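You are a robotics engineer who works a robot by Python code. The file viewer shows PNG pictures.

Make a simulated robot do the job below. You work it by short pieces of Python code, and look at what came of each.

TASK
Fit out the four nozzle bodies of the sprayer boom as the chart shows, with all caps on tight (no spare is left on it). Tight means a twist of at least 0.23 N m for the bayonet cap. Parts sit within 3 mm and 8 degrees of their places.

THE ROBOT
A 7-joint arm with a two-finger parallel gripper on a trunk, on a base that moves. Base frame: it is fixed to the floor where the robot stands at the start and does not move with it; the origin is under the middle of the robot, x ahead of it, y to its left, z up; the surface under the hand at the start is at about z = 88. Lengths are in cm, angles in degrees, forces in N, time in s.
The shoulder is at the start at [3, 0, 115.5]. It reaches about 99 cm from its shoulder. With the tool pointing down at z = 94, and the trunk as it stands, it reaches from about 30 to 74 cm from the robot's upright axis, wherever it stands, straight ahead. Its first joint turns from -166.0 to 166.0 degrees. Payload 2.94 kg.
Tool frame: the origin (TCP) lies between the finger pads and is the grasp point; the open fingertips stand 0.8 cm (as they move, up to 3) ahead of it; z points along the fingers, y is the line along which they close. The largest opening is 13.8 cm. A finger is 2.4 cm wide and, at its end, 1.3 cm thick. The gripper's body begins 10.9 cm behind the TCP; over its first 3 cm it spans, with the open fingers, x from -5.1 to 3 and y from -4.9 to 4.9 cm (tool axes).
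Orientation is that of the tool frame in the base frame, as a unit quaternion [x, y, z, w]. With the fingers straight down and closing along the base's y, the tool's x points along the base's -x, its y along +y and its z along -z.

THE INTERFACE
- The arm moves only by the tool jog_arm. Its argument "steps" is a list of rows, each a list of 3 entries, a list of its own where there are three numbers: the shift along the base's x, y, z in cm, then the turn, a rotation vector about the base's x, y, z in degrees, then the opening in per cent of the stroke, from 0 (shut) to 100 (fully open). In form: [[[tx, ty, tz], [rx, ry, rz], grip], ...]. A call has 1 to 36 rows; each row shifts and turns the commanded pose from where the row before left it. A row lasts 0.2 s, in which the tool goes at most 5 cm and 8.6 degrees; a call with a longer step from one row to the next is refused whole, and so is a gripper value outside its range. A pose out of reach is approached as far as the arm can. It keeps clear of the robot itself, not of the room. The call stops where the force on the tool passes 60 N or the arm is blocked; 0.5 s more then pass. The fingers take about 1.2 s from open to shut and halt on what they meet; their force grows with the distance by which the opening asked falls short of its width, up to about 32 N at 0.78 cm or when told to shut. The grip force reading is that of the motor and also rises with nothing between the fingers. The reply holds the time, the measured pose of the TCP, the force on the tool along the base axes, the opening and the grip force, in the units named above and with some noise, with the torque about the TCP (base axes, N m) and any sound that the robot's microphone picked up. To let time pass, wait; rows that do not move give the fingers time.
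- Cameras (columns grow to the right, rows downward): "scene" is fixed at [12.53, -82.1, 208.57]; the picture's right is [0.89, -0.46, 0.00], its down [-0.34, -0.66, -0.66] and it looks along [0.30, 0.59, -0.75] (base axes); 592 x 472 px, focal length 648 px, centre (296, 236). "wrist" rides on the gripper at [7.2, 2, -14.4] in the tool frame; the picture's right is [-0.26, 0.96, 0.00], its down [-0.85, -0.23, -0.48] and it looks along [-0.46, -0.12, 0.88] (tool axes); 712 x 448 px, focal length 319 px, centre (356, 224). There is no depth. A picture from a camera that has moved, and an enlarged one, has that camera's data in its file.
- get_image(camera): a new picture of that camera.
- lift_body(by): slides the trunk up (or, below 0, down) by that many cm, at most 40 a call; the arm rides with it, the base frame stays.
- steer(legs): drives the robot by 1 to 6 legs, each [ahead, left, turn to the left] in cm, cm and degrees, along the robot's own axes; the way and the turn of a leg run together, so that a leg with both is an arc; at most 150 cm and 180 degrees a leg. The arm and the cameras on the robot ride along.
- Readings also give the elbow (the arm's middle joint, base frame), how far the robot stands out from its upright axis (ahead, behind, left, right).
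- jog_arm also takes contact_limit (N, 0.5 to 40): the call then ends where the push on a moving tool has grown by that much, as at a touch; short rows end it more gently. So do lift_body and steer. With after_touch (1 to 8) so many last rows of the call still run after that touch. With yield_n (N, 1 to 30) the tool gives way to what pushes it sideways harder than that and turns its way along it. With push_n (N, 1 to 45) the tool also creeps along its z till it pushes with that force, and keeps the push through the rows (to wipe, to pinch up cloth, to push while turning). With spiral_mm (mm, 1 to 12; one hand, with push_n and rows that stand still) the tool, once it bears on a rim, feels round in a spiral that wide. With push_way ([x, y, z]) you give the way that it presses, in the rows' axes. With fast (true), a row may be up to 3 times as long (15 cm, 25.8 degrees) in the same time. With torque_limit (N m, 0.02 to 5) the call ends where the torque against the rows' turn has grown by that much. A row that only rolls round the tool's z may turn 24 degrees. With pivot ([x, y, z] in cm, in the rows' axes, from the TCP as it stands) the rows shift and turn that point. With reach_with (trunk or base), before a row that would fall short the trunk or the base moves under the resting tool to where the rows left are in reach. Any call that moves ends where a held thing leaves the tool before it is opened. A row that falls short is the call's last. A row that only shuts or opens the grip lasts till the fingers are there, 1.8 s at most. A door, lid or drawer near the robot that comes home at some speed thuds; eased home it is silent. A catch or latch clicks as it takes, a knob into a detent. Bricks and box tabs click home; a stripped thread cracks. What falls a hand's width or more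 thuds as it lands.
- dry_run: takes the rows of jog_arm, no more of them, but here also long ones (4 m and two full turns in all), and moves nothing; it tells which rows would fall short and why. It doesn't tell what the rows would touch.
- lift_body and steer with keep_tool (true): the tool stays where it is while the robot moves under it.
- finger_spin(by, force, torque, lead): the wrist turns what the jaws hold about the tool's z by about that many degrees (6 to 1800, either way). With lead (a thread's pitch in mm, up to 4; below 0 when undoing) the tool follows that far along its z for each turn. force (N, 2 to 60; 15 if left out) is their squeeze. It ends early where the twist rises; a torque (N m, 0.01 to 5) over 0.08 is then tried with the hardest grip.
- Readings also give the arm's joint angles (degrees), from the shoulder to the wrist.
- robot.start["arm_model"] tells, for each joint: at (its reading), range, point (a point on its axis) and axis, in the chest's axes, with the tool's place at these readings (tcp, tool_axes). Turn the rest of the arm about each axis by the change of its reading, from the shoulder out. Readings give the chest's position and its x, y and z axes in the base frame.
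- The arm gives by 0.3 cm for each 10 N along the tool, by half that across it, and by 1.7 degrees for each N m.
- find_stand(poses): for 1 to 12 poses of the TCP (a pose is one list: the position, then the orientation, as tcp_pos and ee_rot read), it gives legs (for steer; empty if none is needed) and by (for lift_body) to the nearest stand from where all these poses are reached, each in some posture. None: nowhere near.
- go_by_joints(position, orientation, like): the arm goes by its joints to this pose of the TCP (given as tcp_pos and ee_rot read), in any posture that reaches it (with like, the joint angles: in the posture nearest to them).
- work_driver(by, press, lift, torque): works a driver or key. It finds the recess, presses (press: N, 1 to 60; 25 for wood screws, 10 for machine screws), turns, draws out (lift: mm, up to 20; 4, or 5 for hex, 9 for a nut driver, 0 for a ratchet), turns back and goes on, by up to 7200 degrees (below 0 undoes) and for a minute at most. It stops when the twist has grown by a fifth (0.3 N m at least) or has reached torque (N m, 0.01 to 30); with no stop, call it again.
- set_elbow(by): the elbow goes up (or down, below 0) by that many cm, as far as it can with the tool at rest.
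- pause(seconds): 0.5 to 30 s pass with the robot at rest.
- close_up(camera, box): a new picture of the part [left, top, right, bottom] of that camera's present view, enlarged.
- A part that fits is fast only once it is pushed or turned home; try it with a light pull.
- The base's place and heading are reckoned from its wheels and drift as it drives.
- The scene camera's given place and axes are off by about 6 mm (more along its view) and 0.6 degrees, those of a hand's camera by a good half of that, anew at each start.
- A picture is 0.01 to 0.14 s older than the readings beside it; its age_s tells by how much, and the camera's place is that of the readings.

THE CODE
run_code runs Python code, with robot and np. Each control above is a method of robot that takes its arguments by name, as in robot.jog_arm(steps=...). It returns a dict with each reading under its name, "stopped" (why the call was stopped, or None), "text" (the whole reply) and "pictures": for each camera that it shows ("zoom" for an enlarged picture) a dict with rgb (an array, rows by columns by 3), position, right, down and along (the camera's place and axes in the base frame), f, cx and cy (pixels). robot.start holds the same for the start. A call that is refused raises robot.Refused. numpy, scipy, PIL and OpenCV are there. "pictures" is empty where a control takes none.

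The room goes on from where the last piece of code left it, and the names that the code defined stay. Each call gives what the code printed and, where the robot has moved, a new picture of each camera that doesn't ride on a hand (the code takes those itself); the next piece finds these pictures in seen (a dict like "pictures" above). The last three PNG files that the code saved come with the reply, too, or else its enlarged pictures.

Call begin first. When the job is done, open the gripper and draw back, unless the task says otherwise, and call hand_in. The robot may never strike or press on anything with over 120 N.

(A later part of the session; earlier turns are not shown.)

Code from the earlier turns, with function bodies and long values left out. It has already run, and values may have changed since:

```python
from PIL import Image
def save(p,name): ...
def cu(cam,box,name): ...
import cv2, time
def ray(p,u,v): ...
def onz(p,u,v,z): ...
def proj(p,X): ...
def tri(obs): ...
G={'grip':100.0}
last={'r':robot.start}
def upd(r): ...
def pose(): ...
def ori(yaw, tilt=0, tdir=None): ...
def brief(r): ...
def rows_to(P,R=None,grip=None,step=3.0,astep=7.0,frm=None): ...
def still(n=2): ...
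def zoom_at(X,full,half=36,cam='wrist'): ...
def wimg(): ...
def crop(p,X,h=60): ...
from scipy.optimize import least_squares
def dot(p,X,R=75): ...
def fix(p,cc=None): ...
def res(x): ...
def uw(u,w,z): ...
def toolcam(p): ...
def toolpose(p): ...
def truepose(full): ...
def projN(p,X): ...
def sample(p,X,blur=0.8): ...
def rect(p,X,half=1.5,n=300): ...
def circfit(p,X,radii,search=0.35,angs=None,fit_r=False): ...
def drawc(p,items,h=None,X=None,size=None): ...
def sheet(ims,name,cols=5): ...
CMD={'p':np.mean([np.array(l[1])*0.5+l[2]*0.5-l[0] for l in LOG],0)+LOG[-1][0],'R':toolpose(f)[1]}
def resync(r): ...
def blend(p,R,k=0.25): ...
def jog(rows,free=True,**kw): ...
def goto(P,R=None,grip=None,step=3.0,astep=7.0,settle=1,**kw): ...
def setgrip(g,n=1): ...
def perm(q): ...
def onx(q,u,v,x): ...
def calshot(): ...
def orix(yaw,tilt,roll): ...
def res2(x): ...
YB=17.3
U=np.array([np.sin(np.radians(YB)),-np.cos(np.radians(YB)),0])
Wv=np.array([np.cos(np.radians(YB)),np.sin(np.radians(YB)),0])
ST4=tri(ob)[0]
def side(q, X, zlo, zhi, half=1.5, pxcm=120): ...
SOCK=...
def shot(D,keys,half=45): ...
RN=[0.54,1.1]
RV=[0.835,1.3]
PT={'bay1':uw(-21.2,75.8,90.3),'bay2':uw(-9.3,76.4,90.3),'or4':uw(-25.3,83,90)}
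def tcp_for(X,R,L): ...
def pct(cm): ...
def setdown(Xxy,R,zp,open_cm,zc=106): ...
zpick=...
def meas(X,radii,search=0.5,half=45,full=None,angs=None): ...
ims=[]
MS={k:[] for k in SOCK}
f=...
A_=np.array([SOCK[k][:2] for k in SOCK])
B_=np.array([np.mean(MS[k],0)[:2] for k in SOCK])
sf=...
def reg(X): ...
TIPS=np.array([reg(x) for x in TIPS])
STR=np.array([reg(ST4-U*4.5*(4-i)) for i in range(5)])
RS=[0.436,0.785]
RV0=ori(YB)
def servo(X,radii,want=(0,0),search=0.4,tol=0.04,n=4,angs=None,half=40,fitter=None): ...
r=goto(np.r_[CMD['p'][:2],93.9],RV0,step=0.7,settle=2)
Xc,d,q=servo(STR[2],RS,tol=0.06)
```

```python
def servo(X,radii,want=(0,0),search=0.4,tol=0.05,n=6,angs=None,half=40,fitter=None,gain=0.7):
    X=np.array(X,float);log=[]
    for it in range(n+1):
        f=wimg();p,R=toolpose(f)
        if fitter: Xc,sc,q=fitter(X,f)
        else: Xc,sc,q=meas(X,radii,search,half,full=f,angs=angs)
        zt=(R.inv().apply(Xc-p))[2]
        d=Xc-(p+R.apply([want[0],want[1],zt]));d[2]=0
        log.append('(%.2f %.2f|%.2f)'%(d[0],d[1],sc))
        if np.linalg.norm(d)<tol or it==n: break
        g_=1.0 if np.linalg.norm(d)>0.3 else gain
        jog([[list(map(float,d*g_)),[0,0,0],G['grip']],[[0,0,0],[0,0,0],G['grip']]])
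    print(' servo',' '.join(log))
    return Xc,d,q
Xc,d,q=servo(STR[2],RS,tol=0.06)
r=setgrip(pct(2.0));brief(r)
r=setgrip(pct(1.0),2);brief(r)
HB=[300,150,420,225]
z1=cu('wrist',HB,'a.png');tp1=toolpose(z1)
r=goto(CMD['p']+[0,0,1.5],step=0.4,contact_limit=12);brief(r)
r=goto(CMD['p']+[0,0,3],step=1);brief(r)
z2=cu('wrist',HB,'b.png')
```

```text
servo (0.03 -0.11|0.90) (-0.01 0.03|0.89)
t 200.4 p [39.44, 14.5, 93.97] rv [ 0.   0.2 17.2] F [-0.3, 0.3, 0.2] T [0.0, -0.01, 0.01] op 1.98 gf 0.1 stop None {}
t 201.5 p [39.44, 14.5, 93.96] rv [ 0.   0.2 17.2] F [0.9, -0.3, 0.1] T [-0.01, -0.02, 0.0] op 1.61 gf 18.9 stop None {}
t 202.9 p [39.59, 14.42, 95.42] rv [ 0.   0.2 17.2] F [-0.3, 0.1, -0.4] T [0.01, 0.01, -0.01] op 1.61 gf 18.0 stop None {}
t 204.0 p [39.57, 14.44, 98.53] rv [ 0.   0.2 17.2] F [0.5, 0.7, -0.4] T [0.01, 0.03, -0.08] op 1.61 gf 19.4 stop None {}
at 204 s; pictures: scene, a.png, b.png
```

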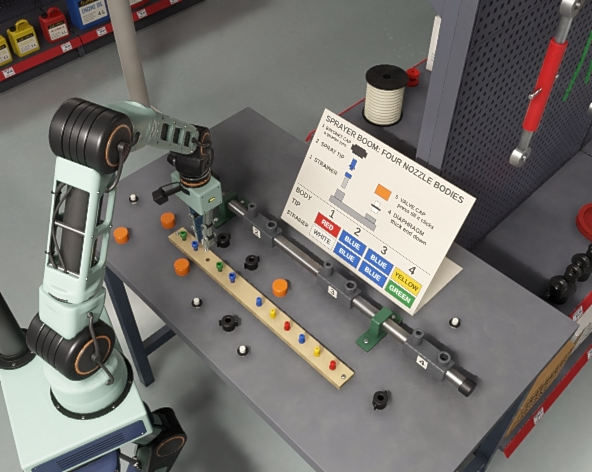

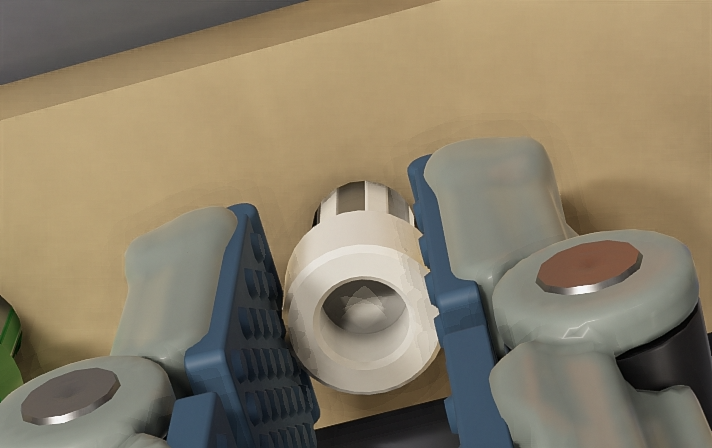

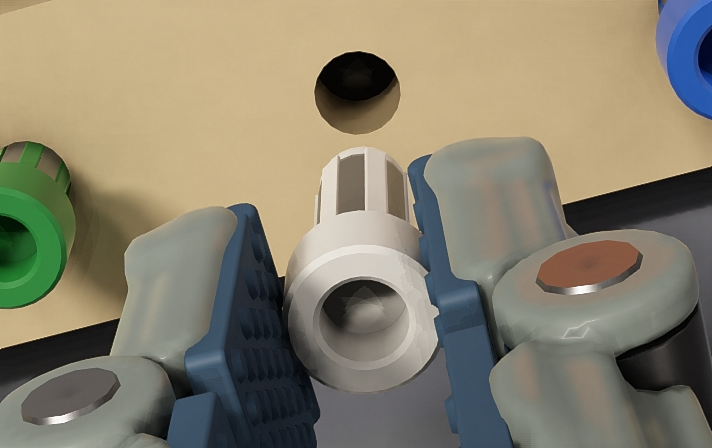

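```python
qt=toolcam(z2)
zt=93.94-91.745
Xh,_,sc=circfit(qt,[0,0,zt],RS,0.3);print(Xh,sc)
ARC=np.linspace(15-75,15+75,40)
for L in (3.0,3.2,3.4,3.6,3.8,4.0):
    print(L,circfit(qt,[0,0,zt+L],[0.5],0.2,angs=ARC,fit_r=True))
Xb,rb,sc=circfit(qt,[0,0,zt+3.5],[0.5],0.2,angs=ARC,fit_r=True)
Image.fromarray(drawc(qt,[(Xh,RS),(Xb,rb)])).save('a.png')
goto(np.r_[CMD['p'][:2],107])
r=goto(np.r_[SOCK['n1'][:2],107],RV0)
r=goto(np.r_[SOCK['n1'][:2],105],RV0,settle=2);brief(r)
cu('wrist',[300,130,420,205],'b.png')
```

```text
[-0.03  -0.004  2.195] 0.8127881264520274
3.0 (array([0.175, 0.074, 5.195]), array([0.478]), 0.7443290787718346)
3.2 (array([0.115, 0.059, 5.395]), array([0.47]), 0.7451779913218649)
3.4 (array([0.04 , 0.04 , 5.595]), array([0.478]), 0.7446485779879606)
3.6 (array([-0.035,  0.025,  5.795]), array([0.485]), 0.7429533599183056)
3.8 (array([-0.095,  0.006,  5.995]), array([0.478]), 0.7350144558959117)
4.0 (array([-0.181, -0.009,  6.195]), array([0.493]), 0.7400682925646909)
t 208.8 p [45.96, 42.32, 104.88] rv [-0.2 -0.1 17. ] F [-0.6, 0.6, -0.4] T [-0.01, -0.02, 0.01] op 1.61 gf 18.7 stop None {}
at 209 s; pictures: scene, a.png, b.png
```

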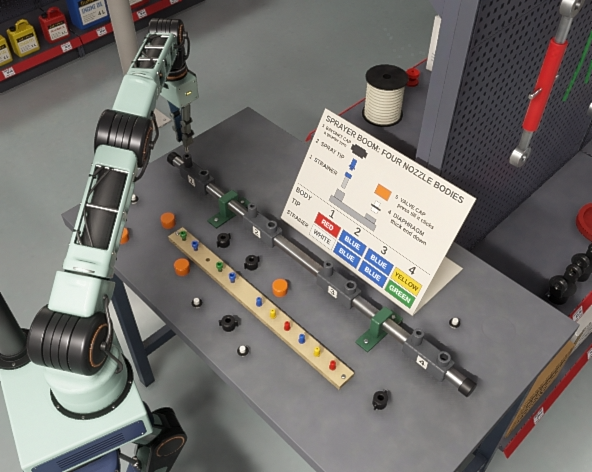

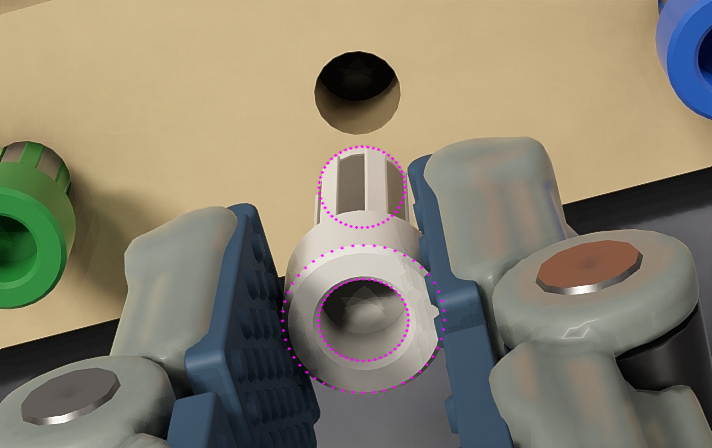

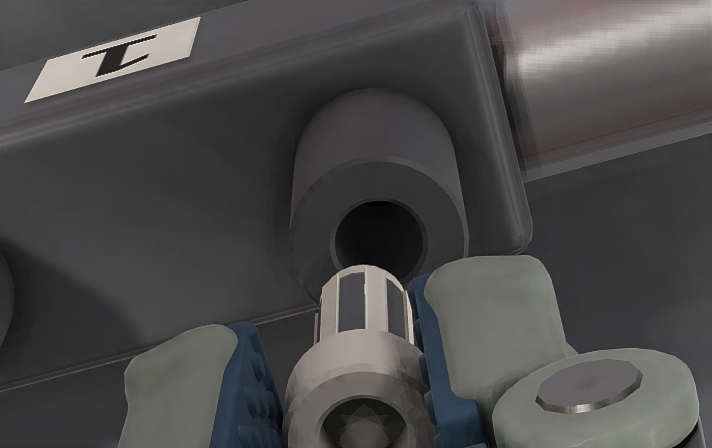

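```python
WARC=np.linspace(212-85,212+85,44)
want=(-0.03,0.02)
r=goto(np.r_[CMD['p'][:2],103.7],RV0,step=0.7,settle=2)
Xc,d,q=servo(SOCK['n1'],[0.54],want,search=0.3,tol=0.035,angs=WARC,n=8)
Image.fromarray(drawc(q,[(Xc,RN)])).save('a.png');brief(last['r'])
def down(dist,step=0.15,lim=3.0):
    n=int(np.ceil(dist/step))
    return jog([[[0,0,-dist/n],[0,0,0],G['grip']]]*n,contact_limit=lim)
r=down(1.5,0.15,3);brief(r)
cu('wrist',HB,'b.png')
```

```text
servo (-0.02 0.04|0.89) (0.24 0.04|1.56) (-0.15 -0.09|0.83) (0.21 0.04|1.52) (-0.26 -0.05|0.86) (0.27 0.04|1.57) (-0.21 -0.05|0.89) (-0.00 -0.05|0.78) (-0.02 -0.05|0.78)
t 214.2 p [45.85, 42.64, 103.76] rv [-0.2 -0.1 17.1] F [0.1, 0.2, 1.1] T [0.01, -0.03, 0.02] op 1.61 gf 19.2 stop None {}
STOPPED stopped in row 7: the force on the tool changed by as much as was asked; the commanded pose now lies on the row's line, as far along as the tool got
t 216.0 p [45.95, 42.71, 103.21] rv [-0.2 -0.1 17.1] F [0.0, -0.6, 1.0] T [-0.03, 0.01, 0.02] op 1.61 gf 18.9 stop stopped in row 7: the force on the tool changed by as much as was asked; the commanded pose now lies on the row's line, as far along as the tool got {}
at 216 s; pictures: scene, a.png, b.png
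```

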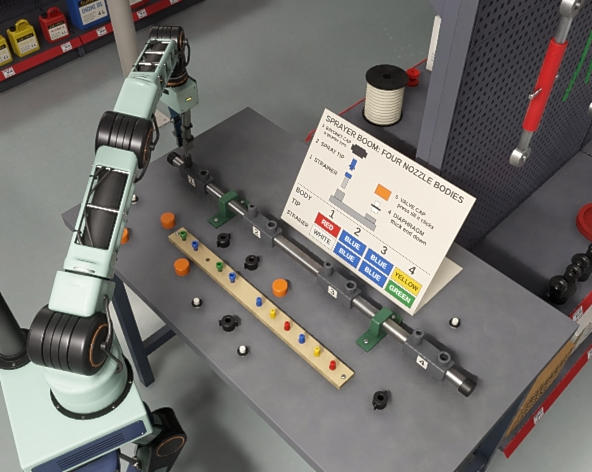

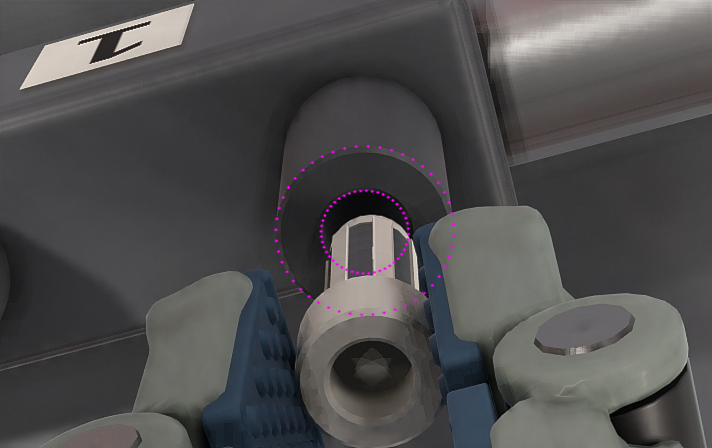

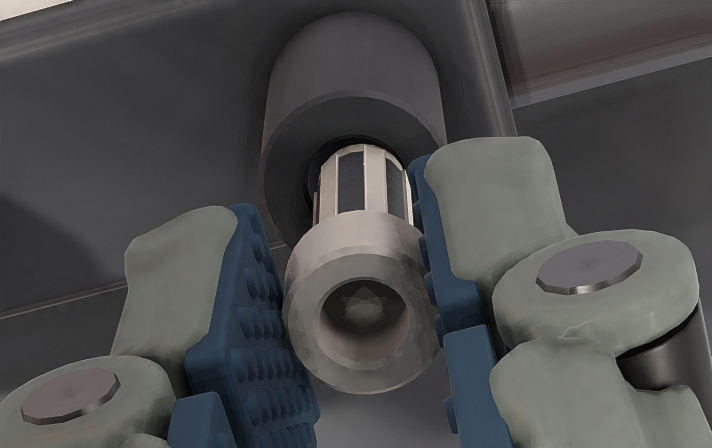

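```python
MASK={'c':[]}
def held_mask(p):
    m=np.zeros(p['rgb'].shape[:2],np.uint8)
    qt=toolcam(p);th=np.linspace(0,2*np.pi,48)
    for grp in MASK['c']:
        pts=np.vstack([projN(qt,np.array(X)+np.c_[r_*np.cos(th),r_*np.sin(th),0*th]) for X,r_ in grp])
        cv2.fillConvexPoly(m,cv2.convexHull(np.round(pts-.5).astype(np.int32)),255)
    return m
def circfit(p,X,radii,search=0.35,angs=None,fit_r=False,mask=None):
    X=np.array(X,float);radii=np.atleast_1d(radii).astype(float)
    th=np.linspace(0,2*np.pi,72,endpoint=False) if angs is None else np.radians(angs)
    half=radii.max()*(1.16 if fit_r else 1)+search+0.25;res_=0.01;n=int(2*half/res_)
    a=(np.arange(n)-n//2)*res_
    P=np.zeros((n,n,3));P[...,0]=X[0]+a[:,None];P[...,1]=X[1]+a[None,:];P[...,2]=X[2]
    I=np.sqrt(sample(p,P,0.6)+4);I=cv2.GaussianBlur(I,(0,0),1.2)
    gx=np.gradient(I,axis=0);gy=np.gradient(I,axis=1)
    if mask is not None:
        pm=dict(p);pm['rgb']=mask;M=sample(pm,P,0)>20
        gx[M]=0;gy[M]=0
    c_,s_=np.cos(th),np.sin(th)
    def score(dx,dy,rr):
        tot=0
        for r_ in rr:
            ix=((np.asarray(dx)[...,None]+r_*c_)/res_+n//2).astype(np.float32);iy=((np.asarray(dy)[...,None]+r_*s_)/res_+n//2).astype(np.float32)
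            sh=ix.shape;ix=ix.reshape(-1,len(th));iy=iy.reshape(-1,len(th))
            a_=cv2.remap(gx,iy,ix,cv2.INTER_LINEAR);b_=cv2.remap(gy,iy,ix,cv2.INTER_LINEAR)
            g=np.linalg.norm(a_*c_[None,:,None]+b_*s_[None,:,None],axis=-1)
            tot=tot+np.sqrt(np.minimum(g,1.5)).mean(-1).reshape(sh[:-1])
        return tot/len(rr)
    g=np.arange(-search,search+1e-6,0.015);DX,DY=np.meshgrid(g,g,indexing='ij')
    best=None
    for sc in ([1.0] if not fit_r else np.arange(0.85,1.151,0.015)):
        S=score(DX,DY,radii*sc);k=np.unravel_index(S.argmax(),S.shape)
        if best is None or S[k]>best[0]: best=(S[k],DX[k],DY[k],sc)
    g=np.arange(-0.02,0.021,0.004);DX,DY=np.meshgrid(g+best[1],g+best[2],indexing='ij')
    S=score(DX,DY,radii*best[3]);k=np.unravel_index(S.argmax(),S.shape)
    return X+[DX[k],DY[k],0],radii*best[3],float(S[k])
def meas(X,radii,search=0.5,half=45,full=None,angs=None):
    f=full if full is not None else wimg()
    z=zoom_at(X,fix(f),half);q=fix(z)
    Xc,rr,sc=circfit(q,X,radii,search,angs=angs,mask=held_mask(z) if MASK['c'] else None)
    return Xc,sc,q
MASK['c']=[[((-0.03,0.02,5.8),0.56),((-0.03,0,2.2),0.62)],[((-0.03,0,3.2),0.87),((-0.03,0,2.1),0.87)]]
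r=goto(np.r_[CMD['p'][:2],103.55],step=0.7,settle=2)
Xc,d,q=servo(SOCK['n1'],[0.54],want,search=0.3,tol=0.03,angs=WARC,n=8)
im=drawc(q,[(Xc,RN)]);Image.fromarray(im).save('a.png');brief(last['r'])
r=down(1.5,0.15,3);brief(r)
cu('wrist',HB,'b.png')
```

```text
servo (-0.08 -0.09|0.67) (0.00 -0.05|0.60) (-0.08 0.01|0.60) (-0.14 0.03|0.56) (0.01 -0.03|0.62) (-0.08 -0.18|0.34) (-0.09 0.02|0.32) (-0.10 0.01|0.32) (-0.01 -0.21|0.44)
t 221.0 p [45.61, 42.29, 103.46] rv [-0.3 -0.2 17.1] F [0.5, -0.5, 0.4] T [0.0, 0.03, -0.04] op 1.61 gf 18.5 stop None {}
STOPPED stopped in row 3: the force on the tool changed by as much as was asked; the commanded pose now lies on the row's line, as far along as the tool got
t 222.1 p [45.69, 42.41, 103.37] rv [-0.2 -0.1 17.1] F [0.1, 0.1, 0.4] T [0.03, -0.02, -0.02] op 1.61 gf 19.0 stop stopped in row 3: the force on the tool changed by as much as was asked; the commanded pose now lies on the row's line, as far along as the tool got {}
at 222 s; pictures: scene, a.png, b.png
```

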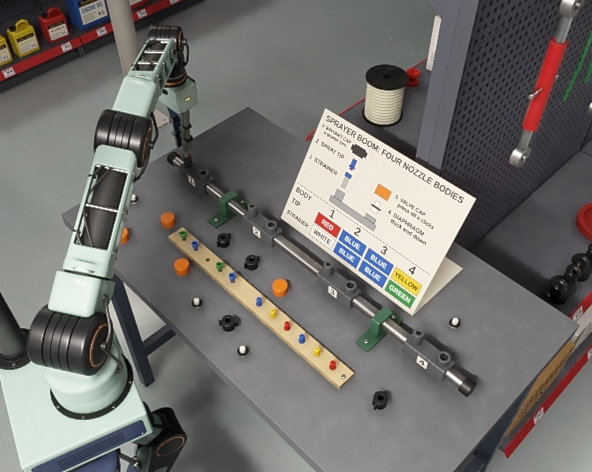

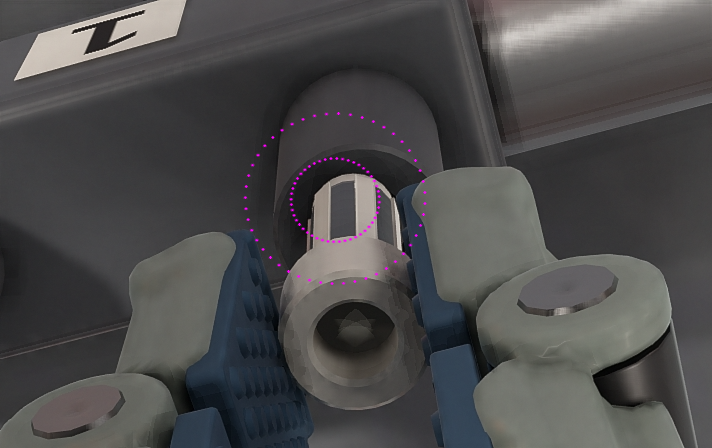

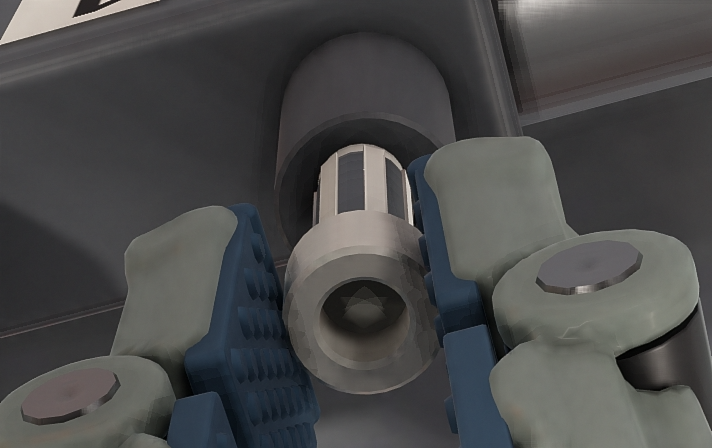

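```python
def modelfit(p,X,model,search=0.3,mask=None,step=0.02):
    """model: list of (dz, r, centre angle offset from camera side, half arc deg, weight); fits xy"""
    X=np.array(X,float)
    I=np.sqrt(cv2.GaussianBlur(np.asarray(p['rgb']).astype(np.float32),(0,0),1.2)+4)
    gu=np.gradient(I,axis=1);gv=np.gradient(I,axis=0)
    dc=p['position']-X;a0=np.arctan2(dc[1],dc[0])
    pts=[];tan=[];wt=[]
    for dz,r_,off,ha,w_ in model:
        n=max(8,int(ha/2.5));th=a0+np.radians(off+np.linspace(-ha,ha,n,endpoint=ha<180))
        pts.append(np.c_[r_*np.cos(th),r_*np.sin(th),dz+0*th]);tan.append(np.c_[-np.sin(th),np.cos(th),0*th]);wt.append(np.full(n,w_))
    pts=np.vstack(pts);tan=np.vstack(tan);wt=np.concatenate(wt)
    t=projN(p,X+pts+0.01*tan)-projN(p,X+pts);t/=np.linalg.norm(t,axis=1)[:,None];nr=np.c_[t[:,1],-t[:,0]]
    ok=np.ones(I.shape[:2],np.float32)
    if mask is not None: ok[cv2.dilate(mask,np.ones((5,5),np.uint8))>0]=0
    def score(DX,DY):
        C=np.stack([DX.ravel(),DY.ravel(),0*DX.ravel()],-1)+X
        uv=(projN(p,C[:,None,:]+pts[None])-0.5).astype(np.float32)
        a=cv2.remap(gu,uv[...,0],uv[...,1],cv2.INTER_LINEAR);b=cv2.remap(gv,uv[...,0],uv[...,1],cv2.INTER_LINEAR)
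        o=cv2.remap(ok,uv[...,0],uv[...,1],cv2.INTER_LINEAR)*wt
        g=np.sqrt(np.minimum(np.linalg.norm(a*nr[None,:,0,None]+b*nr[None,:,1,None],axis=-1),1.5))
        return ((g*o).sum(1)/(o.sum(1)+0.1*wt.sum())).reshape(DX.shape)
    g=np.arange(-search,search+1e-6,step);DX,DY=np.meshgrid(g,g,indexing='ij');S=score(DX,DY);k=np.unravel_index(S.argmax(),S.shape)
    g=np.arange(-0.024,0.025,0.004);DX,DY=np.meshgrid(g+DX[k],g+DY[k],indexing='ij');S=score(DX,DY);k=np.unravel_index(S.argmax(),S.shape)
    Xc=X+[DX[k],DY[k],0]
    return Xc,float(S[k]),Xc+pts
def drawp(p,P):
    im=np.ascontiguousarray(np.asarray(p['rgb']).astype(np.uint8)).copy()
    for u,v in projN(p,P): cv2.circle(im,(int(round((u-.5)*16)),int(round((v-.5)*16))),10,(255,0,255),-1,cv2.LINE_AA,4)
    return im
DBG={}
def fitter_for(model,search=0.3,half=42):
    def ft(X,f):
        z=zoom_at(X,fix(f),half);q=fix(z)
        Xc,sc,P=modelfit(q,X,model,search,held_mask(z) if MASK['c'] else None)
        DBG['im']=drawp(q,P);return Xc,sc,q
    return ft
def dbg(name): Image.fromarray(DBG['im']).save(name)
MN=[(0,0.54,0,180,1.0),(0.05,1.04,0,75,1.0),(-0.01,1.1,0,75,0.5)]
r=goto(np.r_[SOCK['n1'][:2],105.2],RV0,step=0.7,settle=2)
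Xc,d,q=servo(SOCK['n1'],None,want,tol=0.05,n=4,fitter=fitter_for(MN));dbg('a.png');print(Xc-SOCK['n1'])
Xb,_,sc=circfit(q,np.r_[Xc[:2],94.15],[1.1],0.3,angs=WARC);print(Xb-Xc,sc)
r=goto(np.r_[CMD['p'][:2],103.9],RV0,step=0.7,settle=2)
Xc,d,q=servo(SOCK['n1'],None,want,tol=0.05,n=0,fitter=fitter_for(MN));dbg('b.png');print(Xc-SOCK['n1'])
```

```text
servo (-0.09 -0.09|0.75) (0.00 -0.01|0.71)
[ 0.028 -0.048  0.   ]
[ 0.03  -0.007 -3.13 ] 0.537998329872353
 servo (0.07 0.00|0.67)
[0.068 0.064 0.   ]
at 225 s; pictures: scene, a.png, b.png
```

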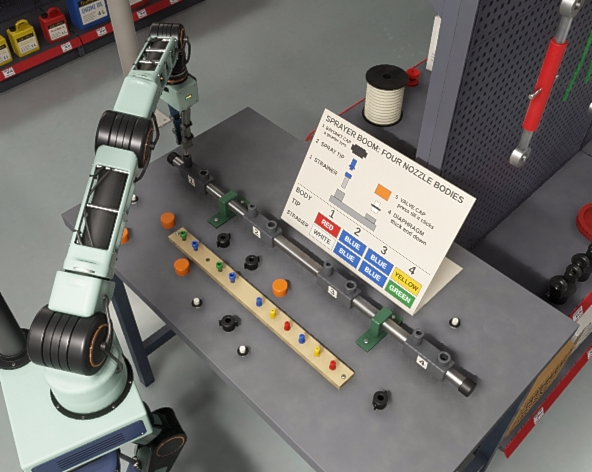

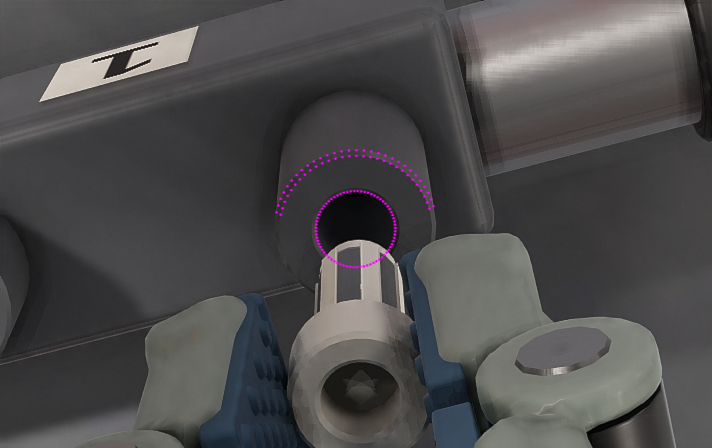

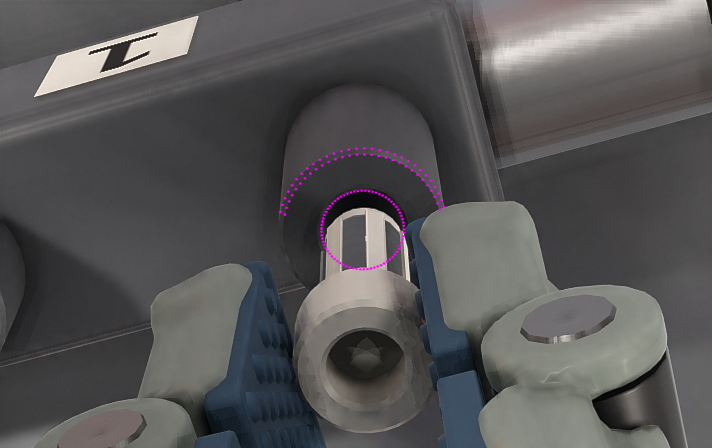

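```python
jog([[[0.04,0,0],[0,0,0],G['grip']]])
r=down(1.8,0.12,7);brief(r)
cu('wrist',HB,'a.png')
```

```text
t 228.3 p [45.89, 42.43, 102.09] rv [ 0.2  0.3 17. ] F [0.4, 1.4, 0.5] T [0.03, 0.01, 0.0] op 1.61 gf 19.3 stop None {}
at 228 s; pictures: scene, a.png
```

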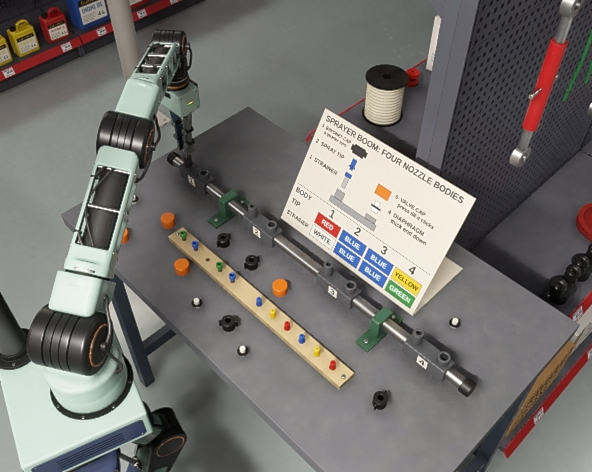

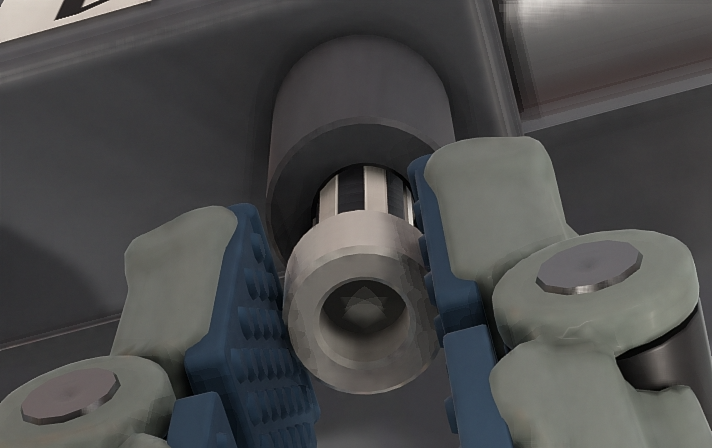

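```python
r=down(2.2,0.12,5);brief(r)
r=upd(robot.pause(seconds=0.6));brief(r)
cu('wrist',HB,'a.png')
if r['tcp_pos'][2]<100.75:
    r=setgrip(pct(3.0),2);brief(r)
    r=goto(CMD['p']+[0,0,4],step=1.0);brief(r)
    cu('wrist',[300,130,420,205],'b.png')
```

```text
STOPPED stopped in row 17: the force on the tool changed by as much as was asked; the commanded pose now lies on the row's line, as far along as the tool got
t 232.2 p [45.99, 42.51, 100.56] rv [ 0.1  0.2 17. ] F [0.0, 0.2, -0.2] T [-0.02, -0.01, 0.01] op 1.61 gf 18.5 stop stopped in row 17: the force on the tool changed by as much as was asked; the commanded pose now lies on the row's line, as far along as the tool got {}
t 232.8 p [45.99, 42.51, 100.56] rv [ 0.1  0.2 17. ] F [0.5, 0.3, -0.7] T [0.01, 0.0, 0.0] op 1.61 gf 18.4 stop None {}
t 233.6 p [45.88, 42.41, 100.23] rv [ 0.2  0.3 17. ] F [0.0, 0.6, 1.0] T [0.0, -0.01, 0.0] op 3.02 gf 0.1 stop None {}
t 234.8 p [45.75, 42.36, 104.51] rv [ 0.1  0.2 17. ] F [-0.6, 1.1, 1.1] T [0.0, 0.01, -0.01] op 3.02 gf 0.0 stop None {}
at 235 s; pictures: scene, a.png, b.png
```

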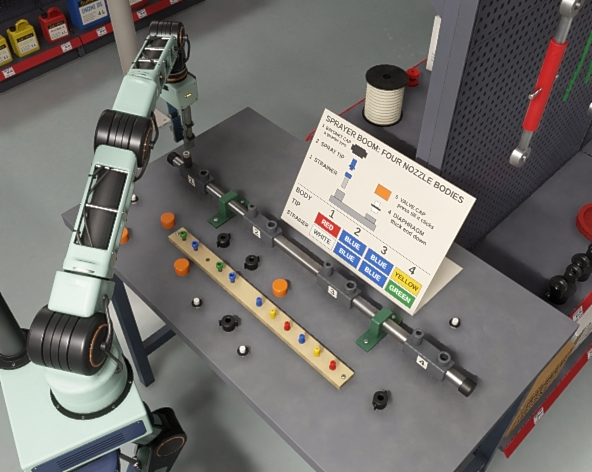

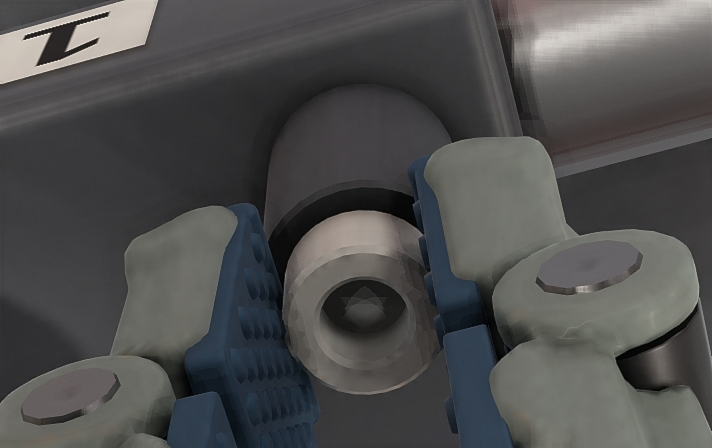

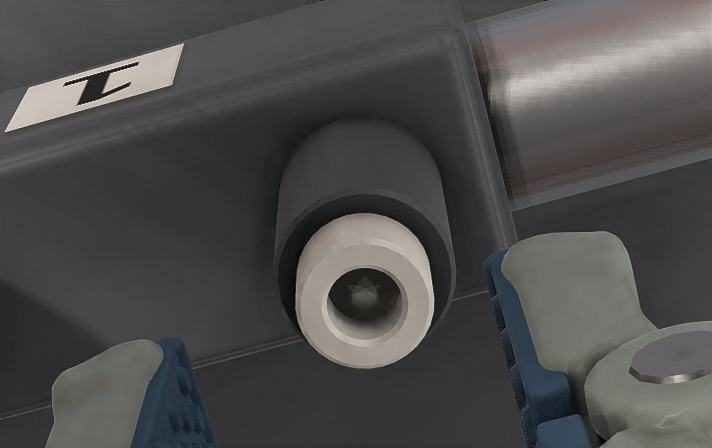

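```python
def travel(xy,z,R=None,zc=107,grip=None):
    R=RV0 if R is None else R
    if CMD['p'][2]<zc-0.3: goto(np.r_[CMD['p'][:2],zc],settle=0)
    p=CMD['p']
    goto(np.r_[xy[:2],zc],R,grip=grip,settle=0,step=3.5)
    return goto(np.r_[xy[:2],z],R,settle=2,step=2.5)
def pick_strainer(i):
    MASK['c']=[]
    travel(STR[i],96,grip=pct(3.2))
    servo(STR[i],RS,tol=0.1)
    goto(np.r_[CMD['p'][:2],93.92],RV0,step=0.7,settle=2)
    Xc,d,q=servo(STR[i],RS,tol=0.06)
    zt=(last['r']['tcp_pos'][2]+toolpose(wimg())[0][2]+CMD['p'][2])/3-91.745
    setgrip(pct(2.0));r=setgrip(pct(1.0),2);brief(r)
    r=goto(CMD['p']+[0,0,1.6],step=0.4,contact_limit=12);assert not r['stopped']
    r=goto(CMD['p']+[0,0,3],step=1)
    z2=cu('wrist',HB,'a.png');qt=toolcam(z2)
    Xh,_,sc=circfit(qt,[0,0,zt],RS,0.3);Xb,_,sb=circfit(qt,[0,0,zt+3.6],[0.485],0.25,angs=ARC)
    print('held head',Xh,sc,'end',Xb,sb)
    MASK['c']=[[((Xb[0],Xb[1],zt+3.6),0.54),((Xh[0],Xh[1],zt),0.62)],[((Xh[0],Xh[1],zt+1),0.87),((Xh[0],Xh[1],zt-.1),0.87)]]
    return zt,Xh,Xb
def put_strainer(k,zt,Xh,Xb):
    want=tuple(Xb[:2]);zc=97.33+3.85+zt
    travel(SOCK[k],zc+1.8)
    servo(SOCK[k],None,want,tol=0.07,n=4,fitter=fitter_for(MN))
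    goto(np.r_[CMD['p'][:2],zc+0.55],RV0,step=0.7,settle=2)
    Xc,d,q=servo(SOCK[k],None,want,tol=0.045,n=5,fitter=fitter_for(MN,0.22));dbg('b.png')
    r=down(1.8,0.12,7);brief(r)
    if r['stopped']: cu('wrist',HB,'c.png');return False
    r=down(2.2,0.12,5);brief(r);print('head top at',r['tcp_pos'][2]-zt)
    if r['tcp_pos'][2]-zt>98.55: cu('wrist',HB,'c.png');return False
    r=setgrip(pct(3.0),2);brief(r)
    r=goto(CMD['p']+[0,0,4],step=1.0);MASK['c']=[]
    cu('wrist',[300,130,420,205],'c.png');return True
H=pick_strainer(1)
print(put_strainer('n2',*H))
```

```text
servo (0.03 -0.09|0.99)
 servo (-0.14 0.04|0.97) (-0.06 0.02|0.94) (-0.02 -0.01|0.95)
t 243.0 p [38.07, 18.92, 93.75] rv [ 0.1 -0.2 17.5] F [-0.8, 0.0, 0.0] T [-0.05, -0.01, -0.02] op 1.59 gf 18.7 stop None {}
held head [-0.086  0.015  2.127] 0.8377053421467198 end [-0.07  -0.078  5.727] 1.1018736570141923
 servo (-0.26 -0.04|0.87) (-0.07 -0.01|0.82)
 servo (0.04 -0.05|0.72) (-0.01 0.03|0.76)
t 254.5 p [53.3, 18.73, 102.11] rv [-0.1  0.2 17.2] F [0.3, 0.1, 0.9] T [-0.03, -0.03, 0.02] op 1.59 gf 18.8 stop None {}
STOPPED stopped in row 16: the force on the tool changed by as much as was asked; the commanded pose now lies on the row's line, as far along as the tool got
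t 258.3 p [53.34, 18.72, 100.55] rv [ 0.   0.2 17.2] F [-0.4, 0.6, 0.0] T [0.0, 0.01, 0.01] op 1.59 gf 18.4 stop stopped in row 16: the force on the tool changed by as much as was asked; the commanded pose now lies on the row's line, as far along as the tool got {}
head top at 98.42337398544541
t 259.0 p [53.39, 18.64, 100.44] rv [ 0.   0.2 17.2] F [0.3, -1.1, -0.2] T [0.01, 0.01, 0.0] op 3.01 gf 0.1 stop None {}
True
at 260 s; pictures: scene, a.png, b.png, c.png
```

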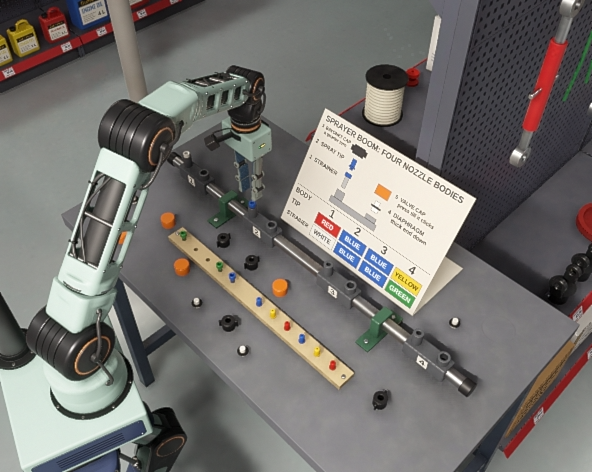

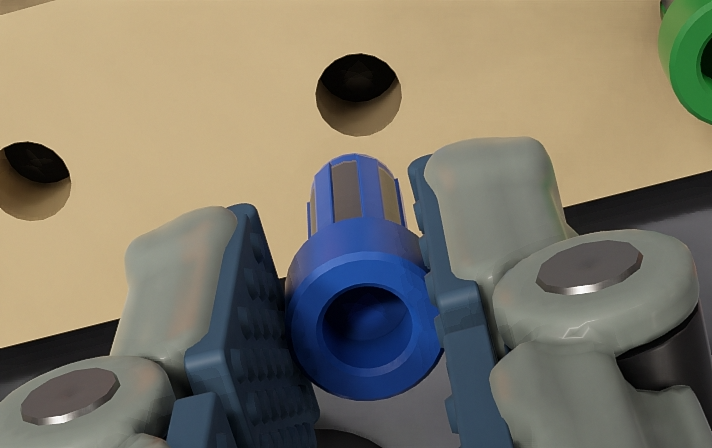

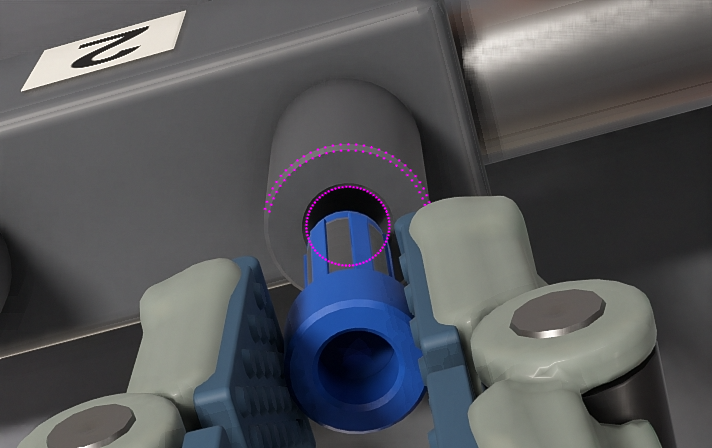

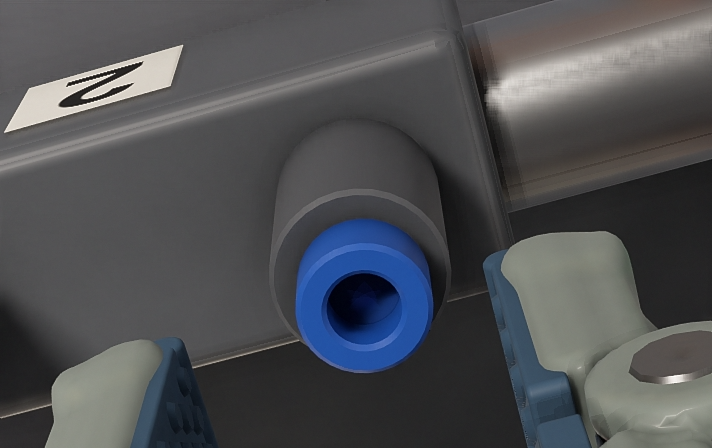

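```python
H=pick_strainer(4)
ok=put_strainer('n3',*H);print(ok)
```

```text
servo (-0.09 -0.03|0.99)
 servo (-0.10 -0.12|0.96) (-0.07 0.01|0.97) (-0.05 0.06|0.95) (0.00 -0.06|0.93) (-0.01 -0.01|0.95)
t 269.0 p [42.18, 5.96, 93.94] rv [ 0.   0.1 17.6] F [0.2, -0.1, 0.2] T [-0.04, 0.0, 0.01] op 1.6 gf 18.9 stop None {}
STOPPED stopped in row 2: the held thing left the tool; the commanded pose is now the measured one
held head [0.064 0.026 2.171] 0.5173445927174474 end [0.215 0.204 5.771] 1.0541586441975568
 servo (0.34 -0.17|0.81) (0.00 0.11|0.84) (-0.06 0.04|0.85) (-0.20 -0.01|0.85) (-0.09 0.01|0.85)
 servo (-0.13 0.06|0.81) (-0.03 0.03|0.80)
t 281.8 p [61.2, -5.41, 102.24] rv [ 0.   0.1 17.6] F [0.2, 0.3, 0.3] T [-0.02, -0.02, 0.01] op 0.88 gf 0.1 stop None {}
STOPPED stopped in row 19: the force on the tool changed by as much as was asked; the commanded pose now lies on the row's line, as far along as the tool got
t 286.4 p [60.96, -5.36, 100.09] rv [ 0.   0.1 17.6] F [-0.8, 0.1, 0.6] T [-0.01, 0.0, 0.02] op 0.88 gf 0.0 stop stopped in row 19: the force on the tool changed by as much as was asked; the commanded pose now lies on the row's line, as far along as the tool got {}
head top at 97.91909388834272
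t 287.2 p [60.96, -5.4, 100.04] rv [ 0.   0.1 17.7] F [-0.4, -0.2, -0.2] T [0.0, -0.01, 0.0] op 3.02 gf 0.2 stop None {}
True
at 288 s; pictures: scene, a.png, b.png, c.png
```

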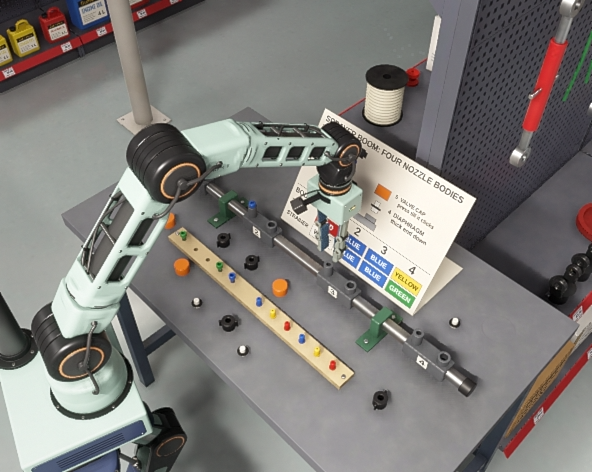

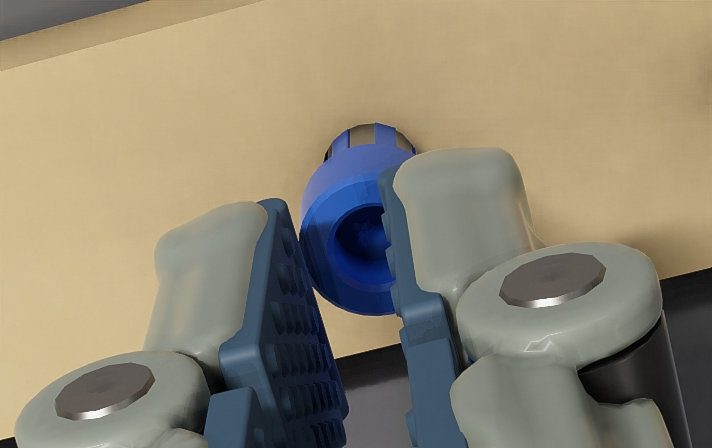

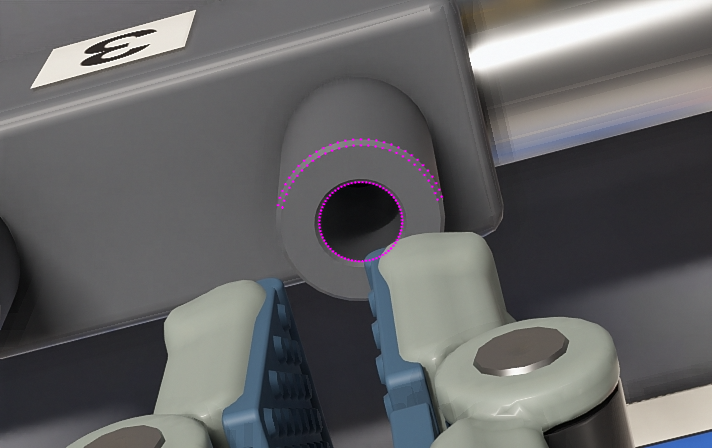

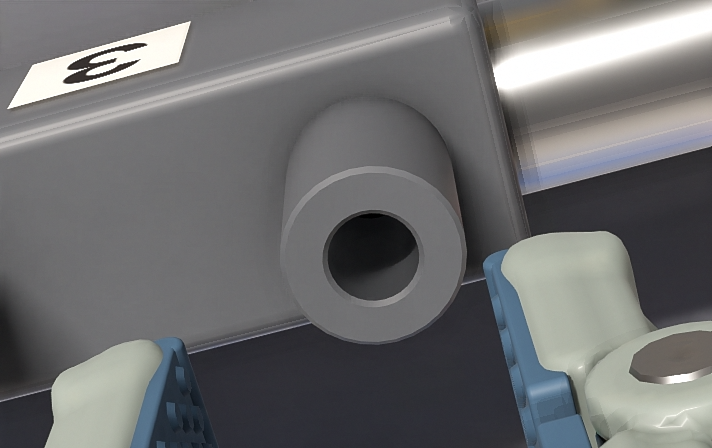

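```python
MASK['c']=[]
travel(STR[4]+Wv*2,98,grip=pct(3.6))
Xc,sc,q=meas(STR[4],RS,0.4);print(Xc-STR[4],sc)
Image.fromarray(drawc(q,[(Xc,RS)])).save('a.png');save(wimg(),'b.png')
```

```text
[-0.078 -0.063  0.   ] 1.0476853053322412
at 292 s; pictures: scene, a.png, b.png
```

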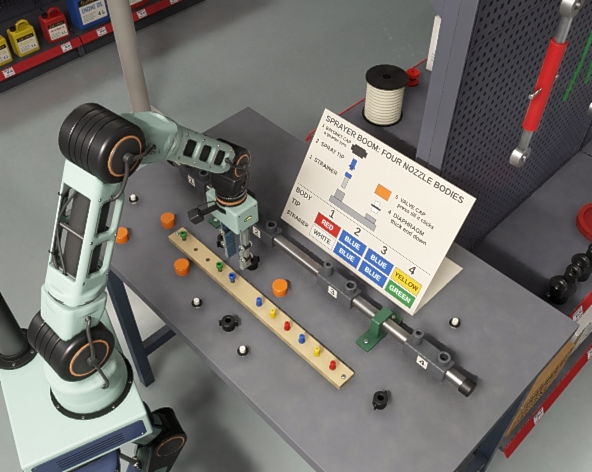

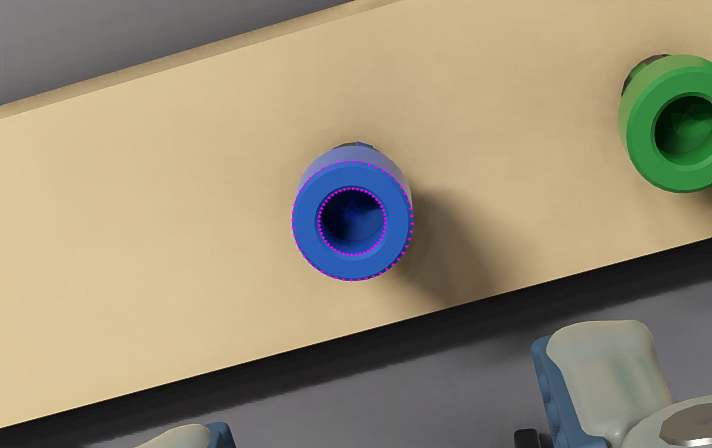

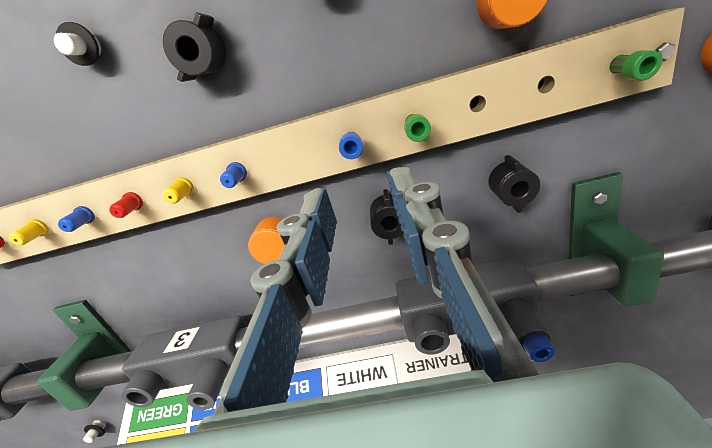

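```python
def pick_strainer(i,zg=93.62):
    MASK['c']=[]
    if np.linalg.norm(CMD['p'][:2]-STR[i][:2])>3: travel(STR[i],96,grip=pct(3.2))
    else: goto(np.r_[STR[i][:2],96],RV0,grip=pct(3.2),settle=2)
    servo(STR[i],RS,tol=0.1)
    goto(np.r_[CMD['p'][:2],zg],RV0,step=0.7,settle=2)
    Xc,d,q=servo(STR[i],RS,tol=0.06)
    zt=(last['r']['tcp_pos'][2]+toolpose(wimg())[0][2]+CMD['p'][2])/3-91.745
    setgrip(pct(2.0));r=setgrip(pct(0.9),2);brief(r)
    for k in range(5):
        r=jog([[[0,0,0.2],[0,0,0],G['grip']]]*2+[[[0,0,0],[0,0,0],G['grip']]]*2)
        z2=cu('wrist',HB,'a.png');Xh,_,sc=circfit(toolcam(z2),[0,0,zt],RS,0.3)
        print('  lift',r['tcp_pos'],r.get('mean force'),r['opening'],Xh[:2],round(sc,2))
        assert not r['stopped'] and r['opening']>1.45 and Xh[0]<0.2
    r=goto(CMD['p']+[0,0,2.5],step=1);assert not r['stopped'] and r['opening']>1.45
    z2=cu('wrist',HB,'a.png');qt=toolcam(z2)
    Xh,_,sc=circfit(qt,[0,0,zt],RS,0.3);Xb,_,sb=circfit(qt,[0,0,zt+3.6],[0.485],0.25,angs=ARC)
    print('held head',Xh,sc,'end',Xb,sb)
    MASK['c']=[[((Xb[0],Xb[1],zt+3.6),0.54),((Xh[0],Xh[1],zt),0.62)],[((Xh[0],Xh[1],zt+1),0.87),((Xh[0],Xh[1],zt-.1),0.87)]]
    return zt,Xh,Xb
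H=pick_strainer(4)
```

```text
servo (-0.01 -0.03|0.97)
 servo (-0.20 -0.07|0.95) (-0.01 -0.08|0.91) (-0.02 -0.04|0.92)
t 296.7 p [42.27, 5.89, 93.55] rv [ 0.   0.  17.5] F [0.8, -0.3, -0.1] T [0.02, -0.01, 0.0] op 1.59 gf 21.7 stop None {}
  lift [42.02, 5.95, 93.91] [0.54, -0.21, -0.36] 1.59 [-0.011  0.008] 0.83
  lift [42.24, 5.84, 94.38] [0.93, 0.82, -0.48] 1.59 [-0.015  0.008] 0.8
  lift [42.18, 5.92, 94.69] [0.57, 0.2, -0.07] 1.59 [-0.015  0.004] 0.76
  lift [42.05, 5.87, 95.11] [-0.25, 0.08, -0.18] 1.59 [-0.011  0.004] 0.78
  lift [42.11, 5.79, 95.48] [0.15, -0.58, 0.54] 1.59 [-0.015  0.004] 0.79
held head [-0.015  0.008  1.803] 0.833415606713002 end [-0.014 -0.006  5.403] 1.078443007816249
at 302 s; pictures: scene, a.png
```

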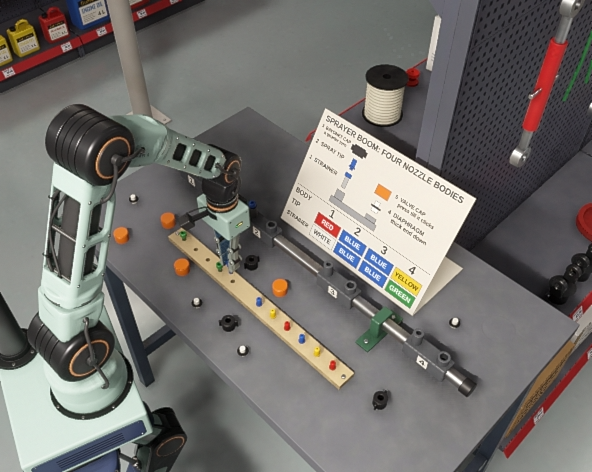

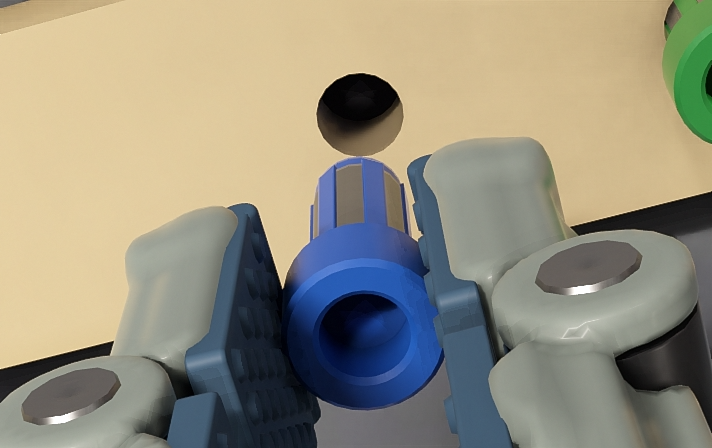

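```python
def held(minop):
    assert last['r']['opening']>minop and last['r']['grip_force']>5, 'part lost'
def put_strainer(k,zt,Xh,Xb):
    want=tuple(Xb[:2]);zc=97.33+3.85+zt
    travel(SOCK[k],zc+1.8);held(1.45)
    servo(SOCK[k],None,want,tol=0.07,n=4,fitter=fitter_for(MN))
    goto(np.r_[CMD['p'][:2],zc+0.55],RV0,step=0.7,settle=2)
    Xc,d,q=servo(SOCK[k],None,want,tol=0.045,n=5,fitter=fitter_for(MN,0.22));dbg('b.png')
    r=down(1.8,0.12,7);brief(r);held(1.45)
    if r['stopped']: cu('wrist',HB,'c.png');return False
    r=down(2.2,0.12,5);brief(r);print('head top at',r['tcp_pos'][2]-zt)
    if r['tcp_pos'][2]-zt>98.7: cu('wrist',HB,'c.png');return False
    r=setgrip(pct(3.0),2);brief(r)
    r=goto(CMD['p']+[0,0,4],step=1.0);MASK['c']=[]
    cu('wrist',[300,130,420,205],'c.png');return True
ok=put_strainer('n3',*H);print(ok)
```

```text
servo (0.03 0.09|0.85) (-0.04 0.05|0.83)
 servo (0.01 -0.02|0.76)
STOPPED stopped in row 10: the force on the tool changed by as much as was asked; the commanded pose now lies on the row's line, as far along as the tool got
t 310.1 p [61.2, -5.14, 102.95] rv [ 0.2 -0.1 17. ] F [0.5, -0.4, -0.1] T [-0.02, 0.0, -0.01] op 1.59 gf 21.4 stop stopped in row 10: the force on the tool changed by as much as was asked; the commanded pose now lies on the row's line, as far along as the tool got {}
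False
at 310 s; pictures: scene, b.png, c.png
```

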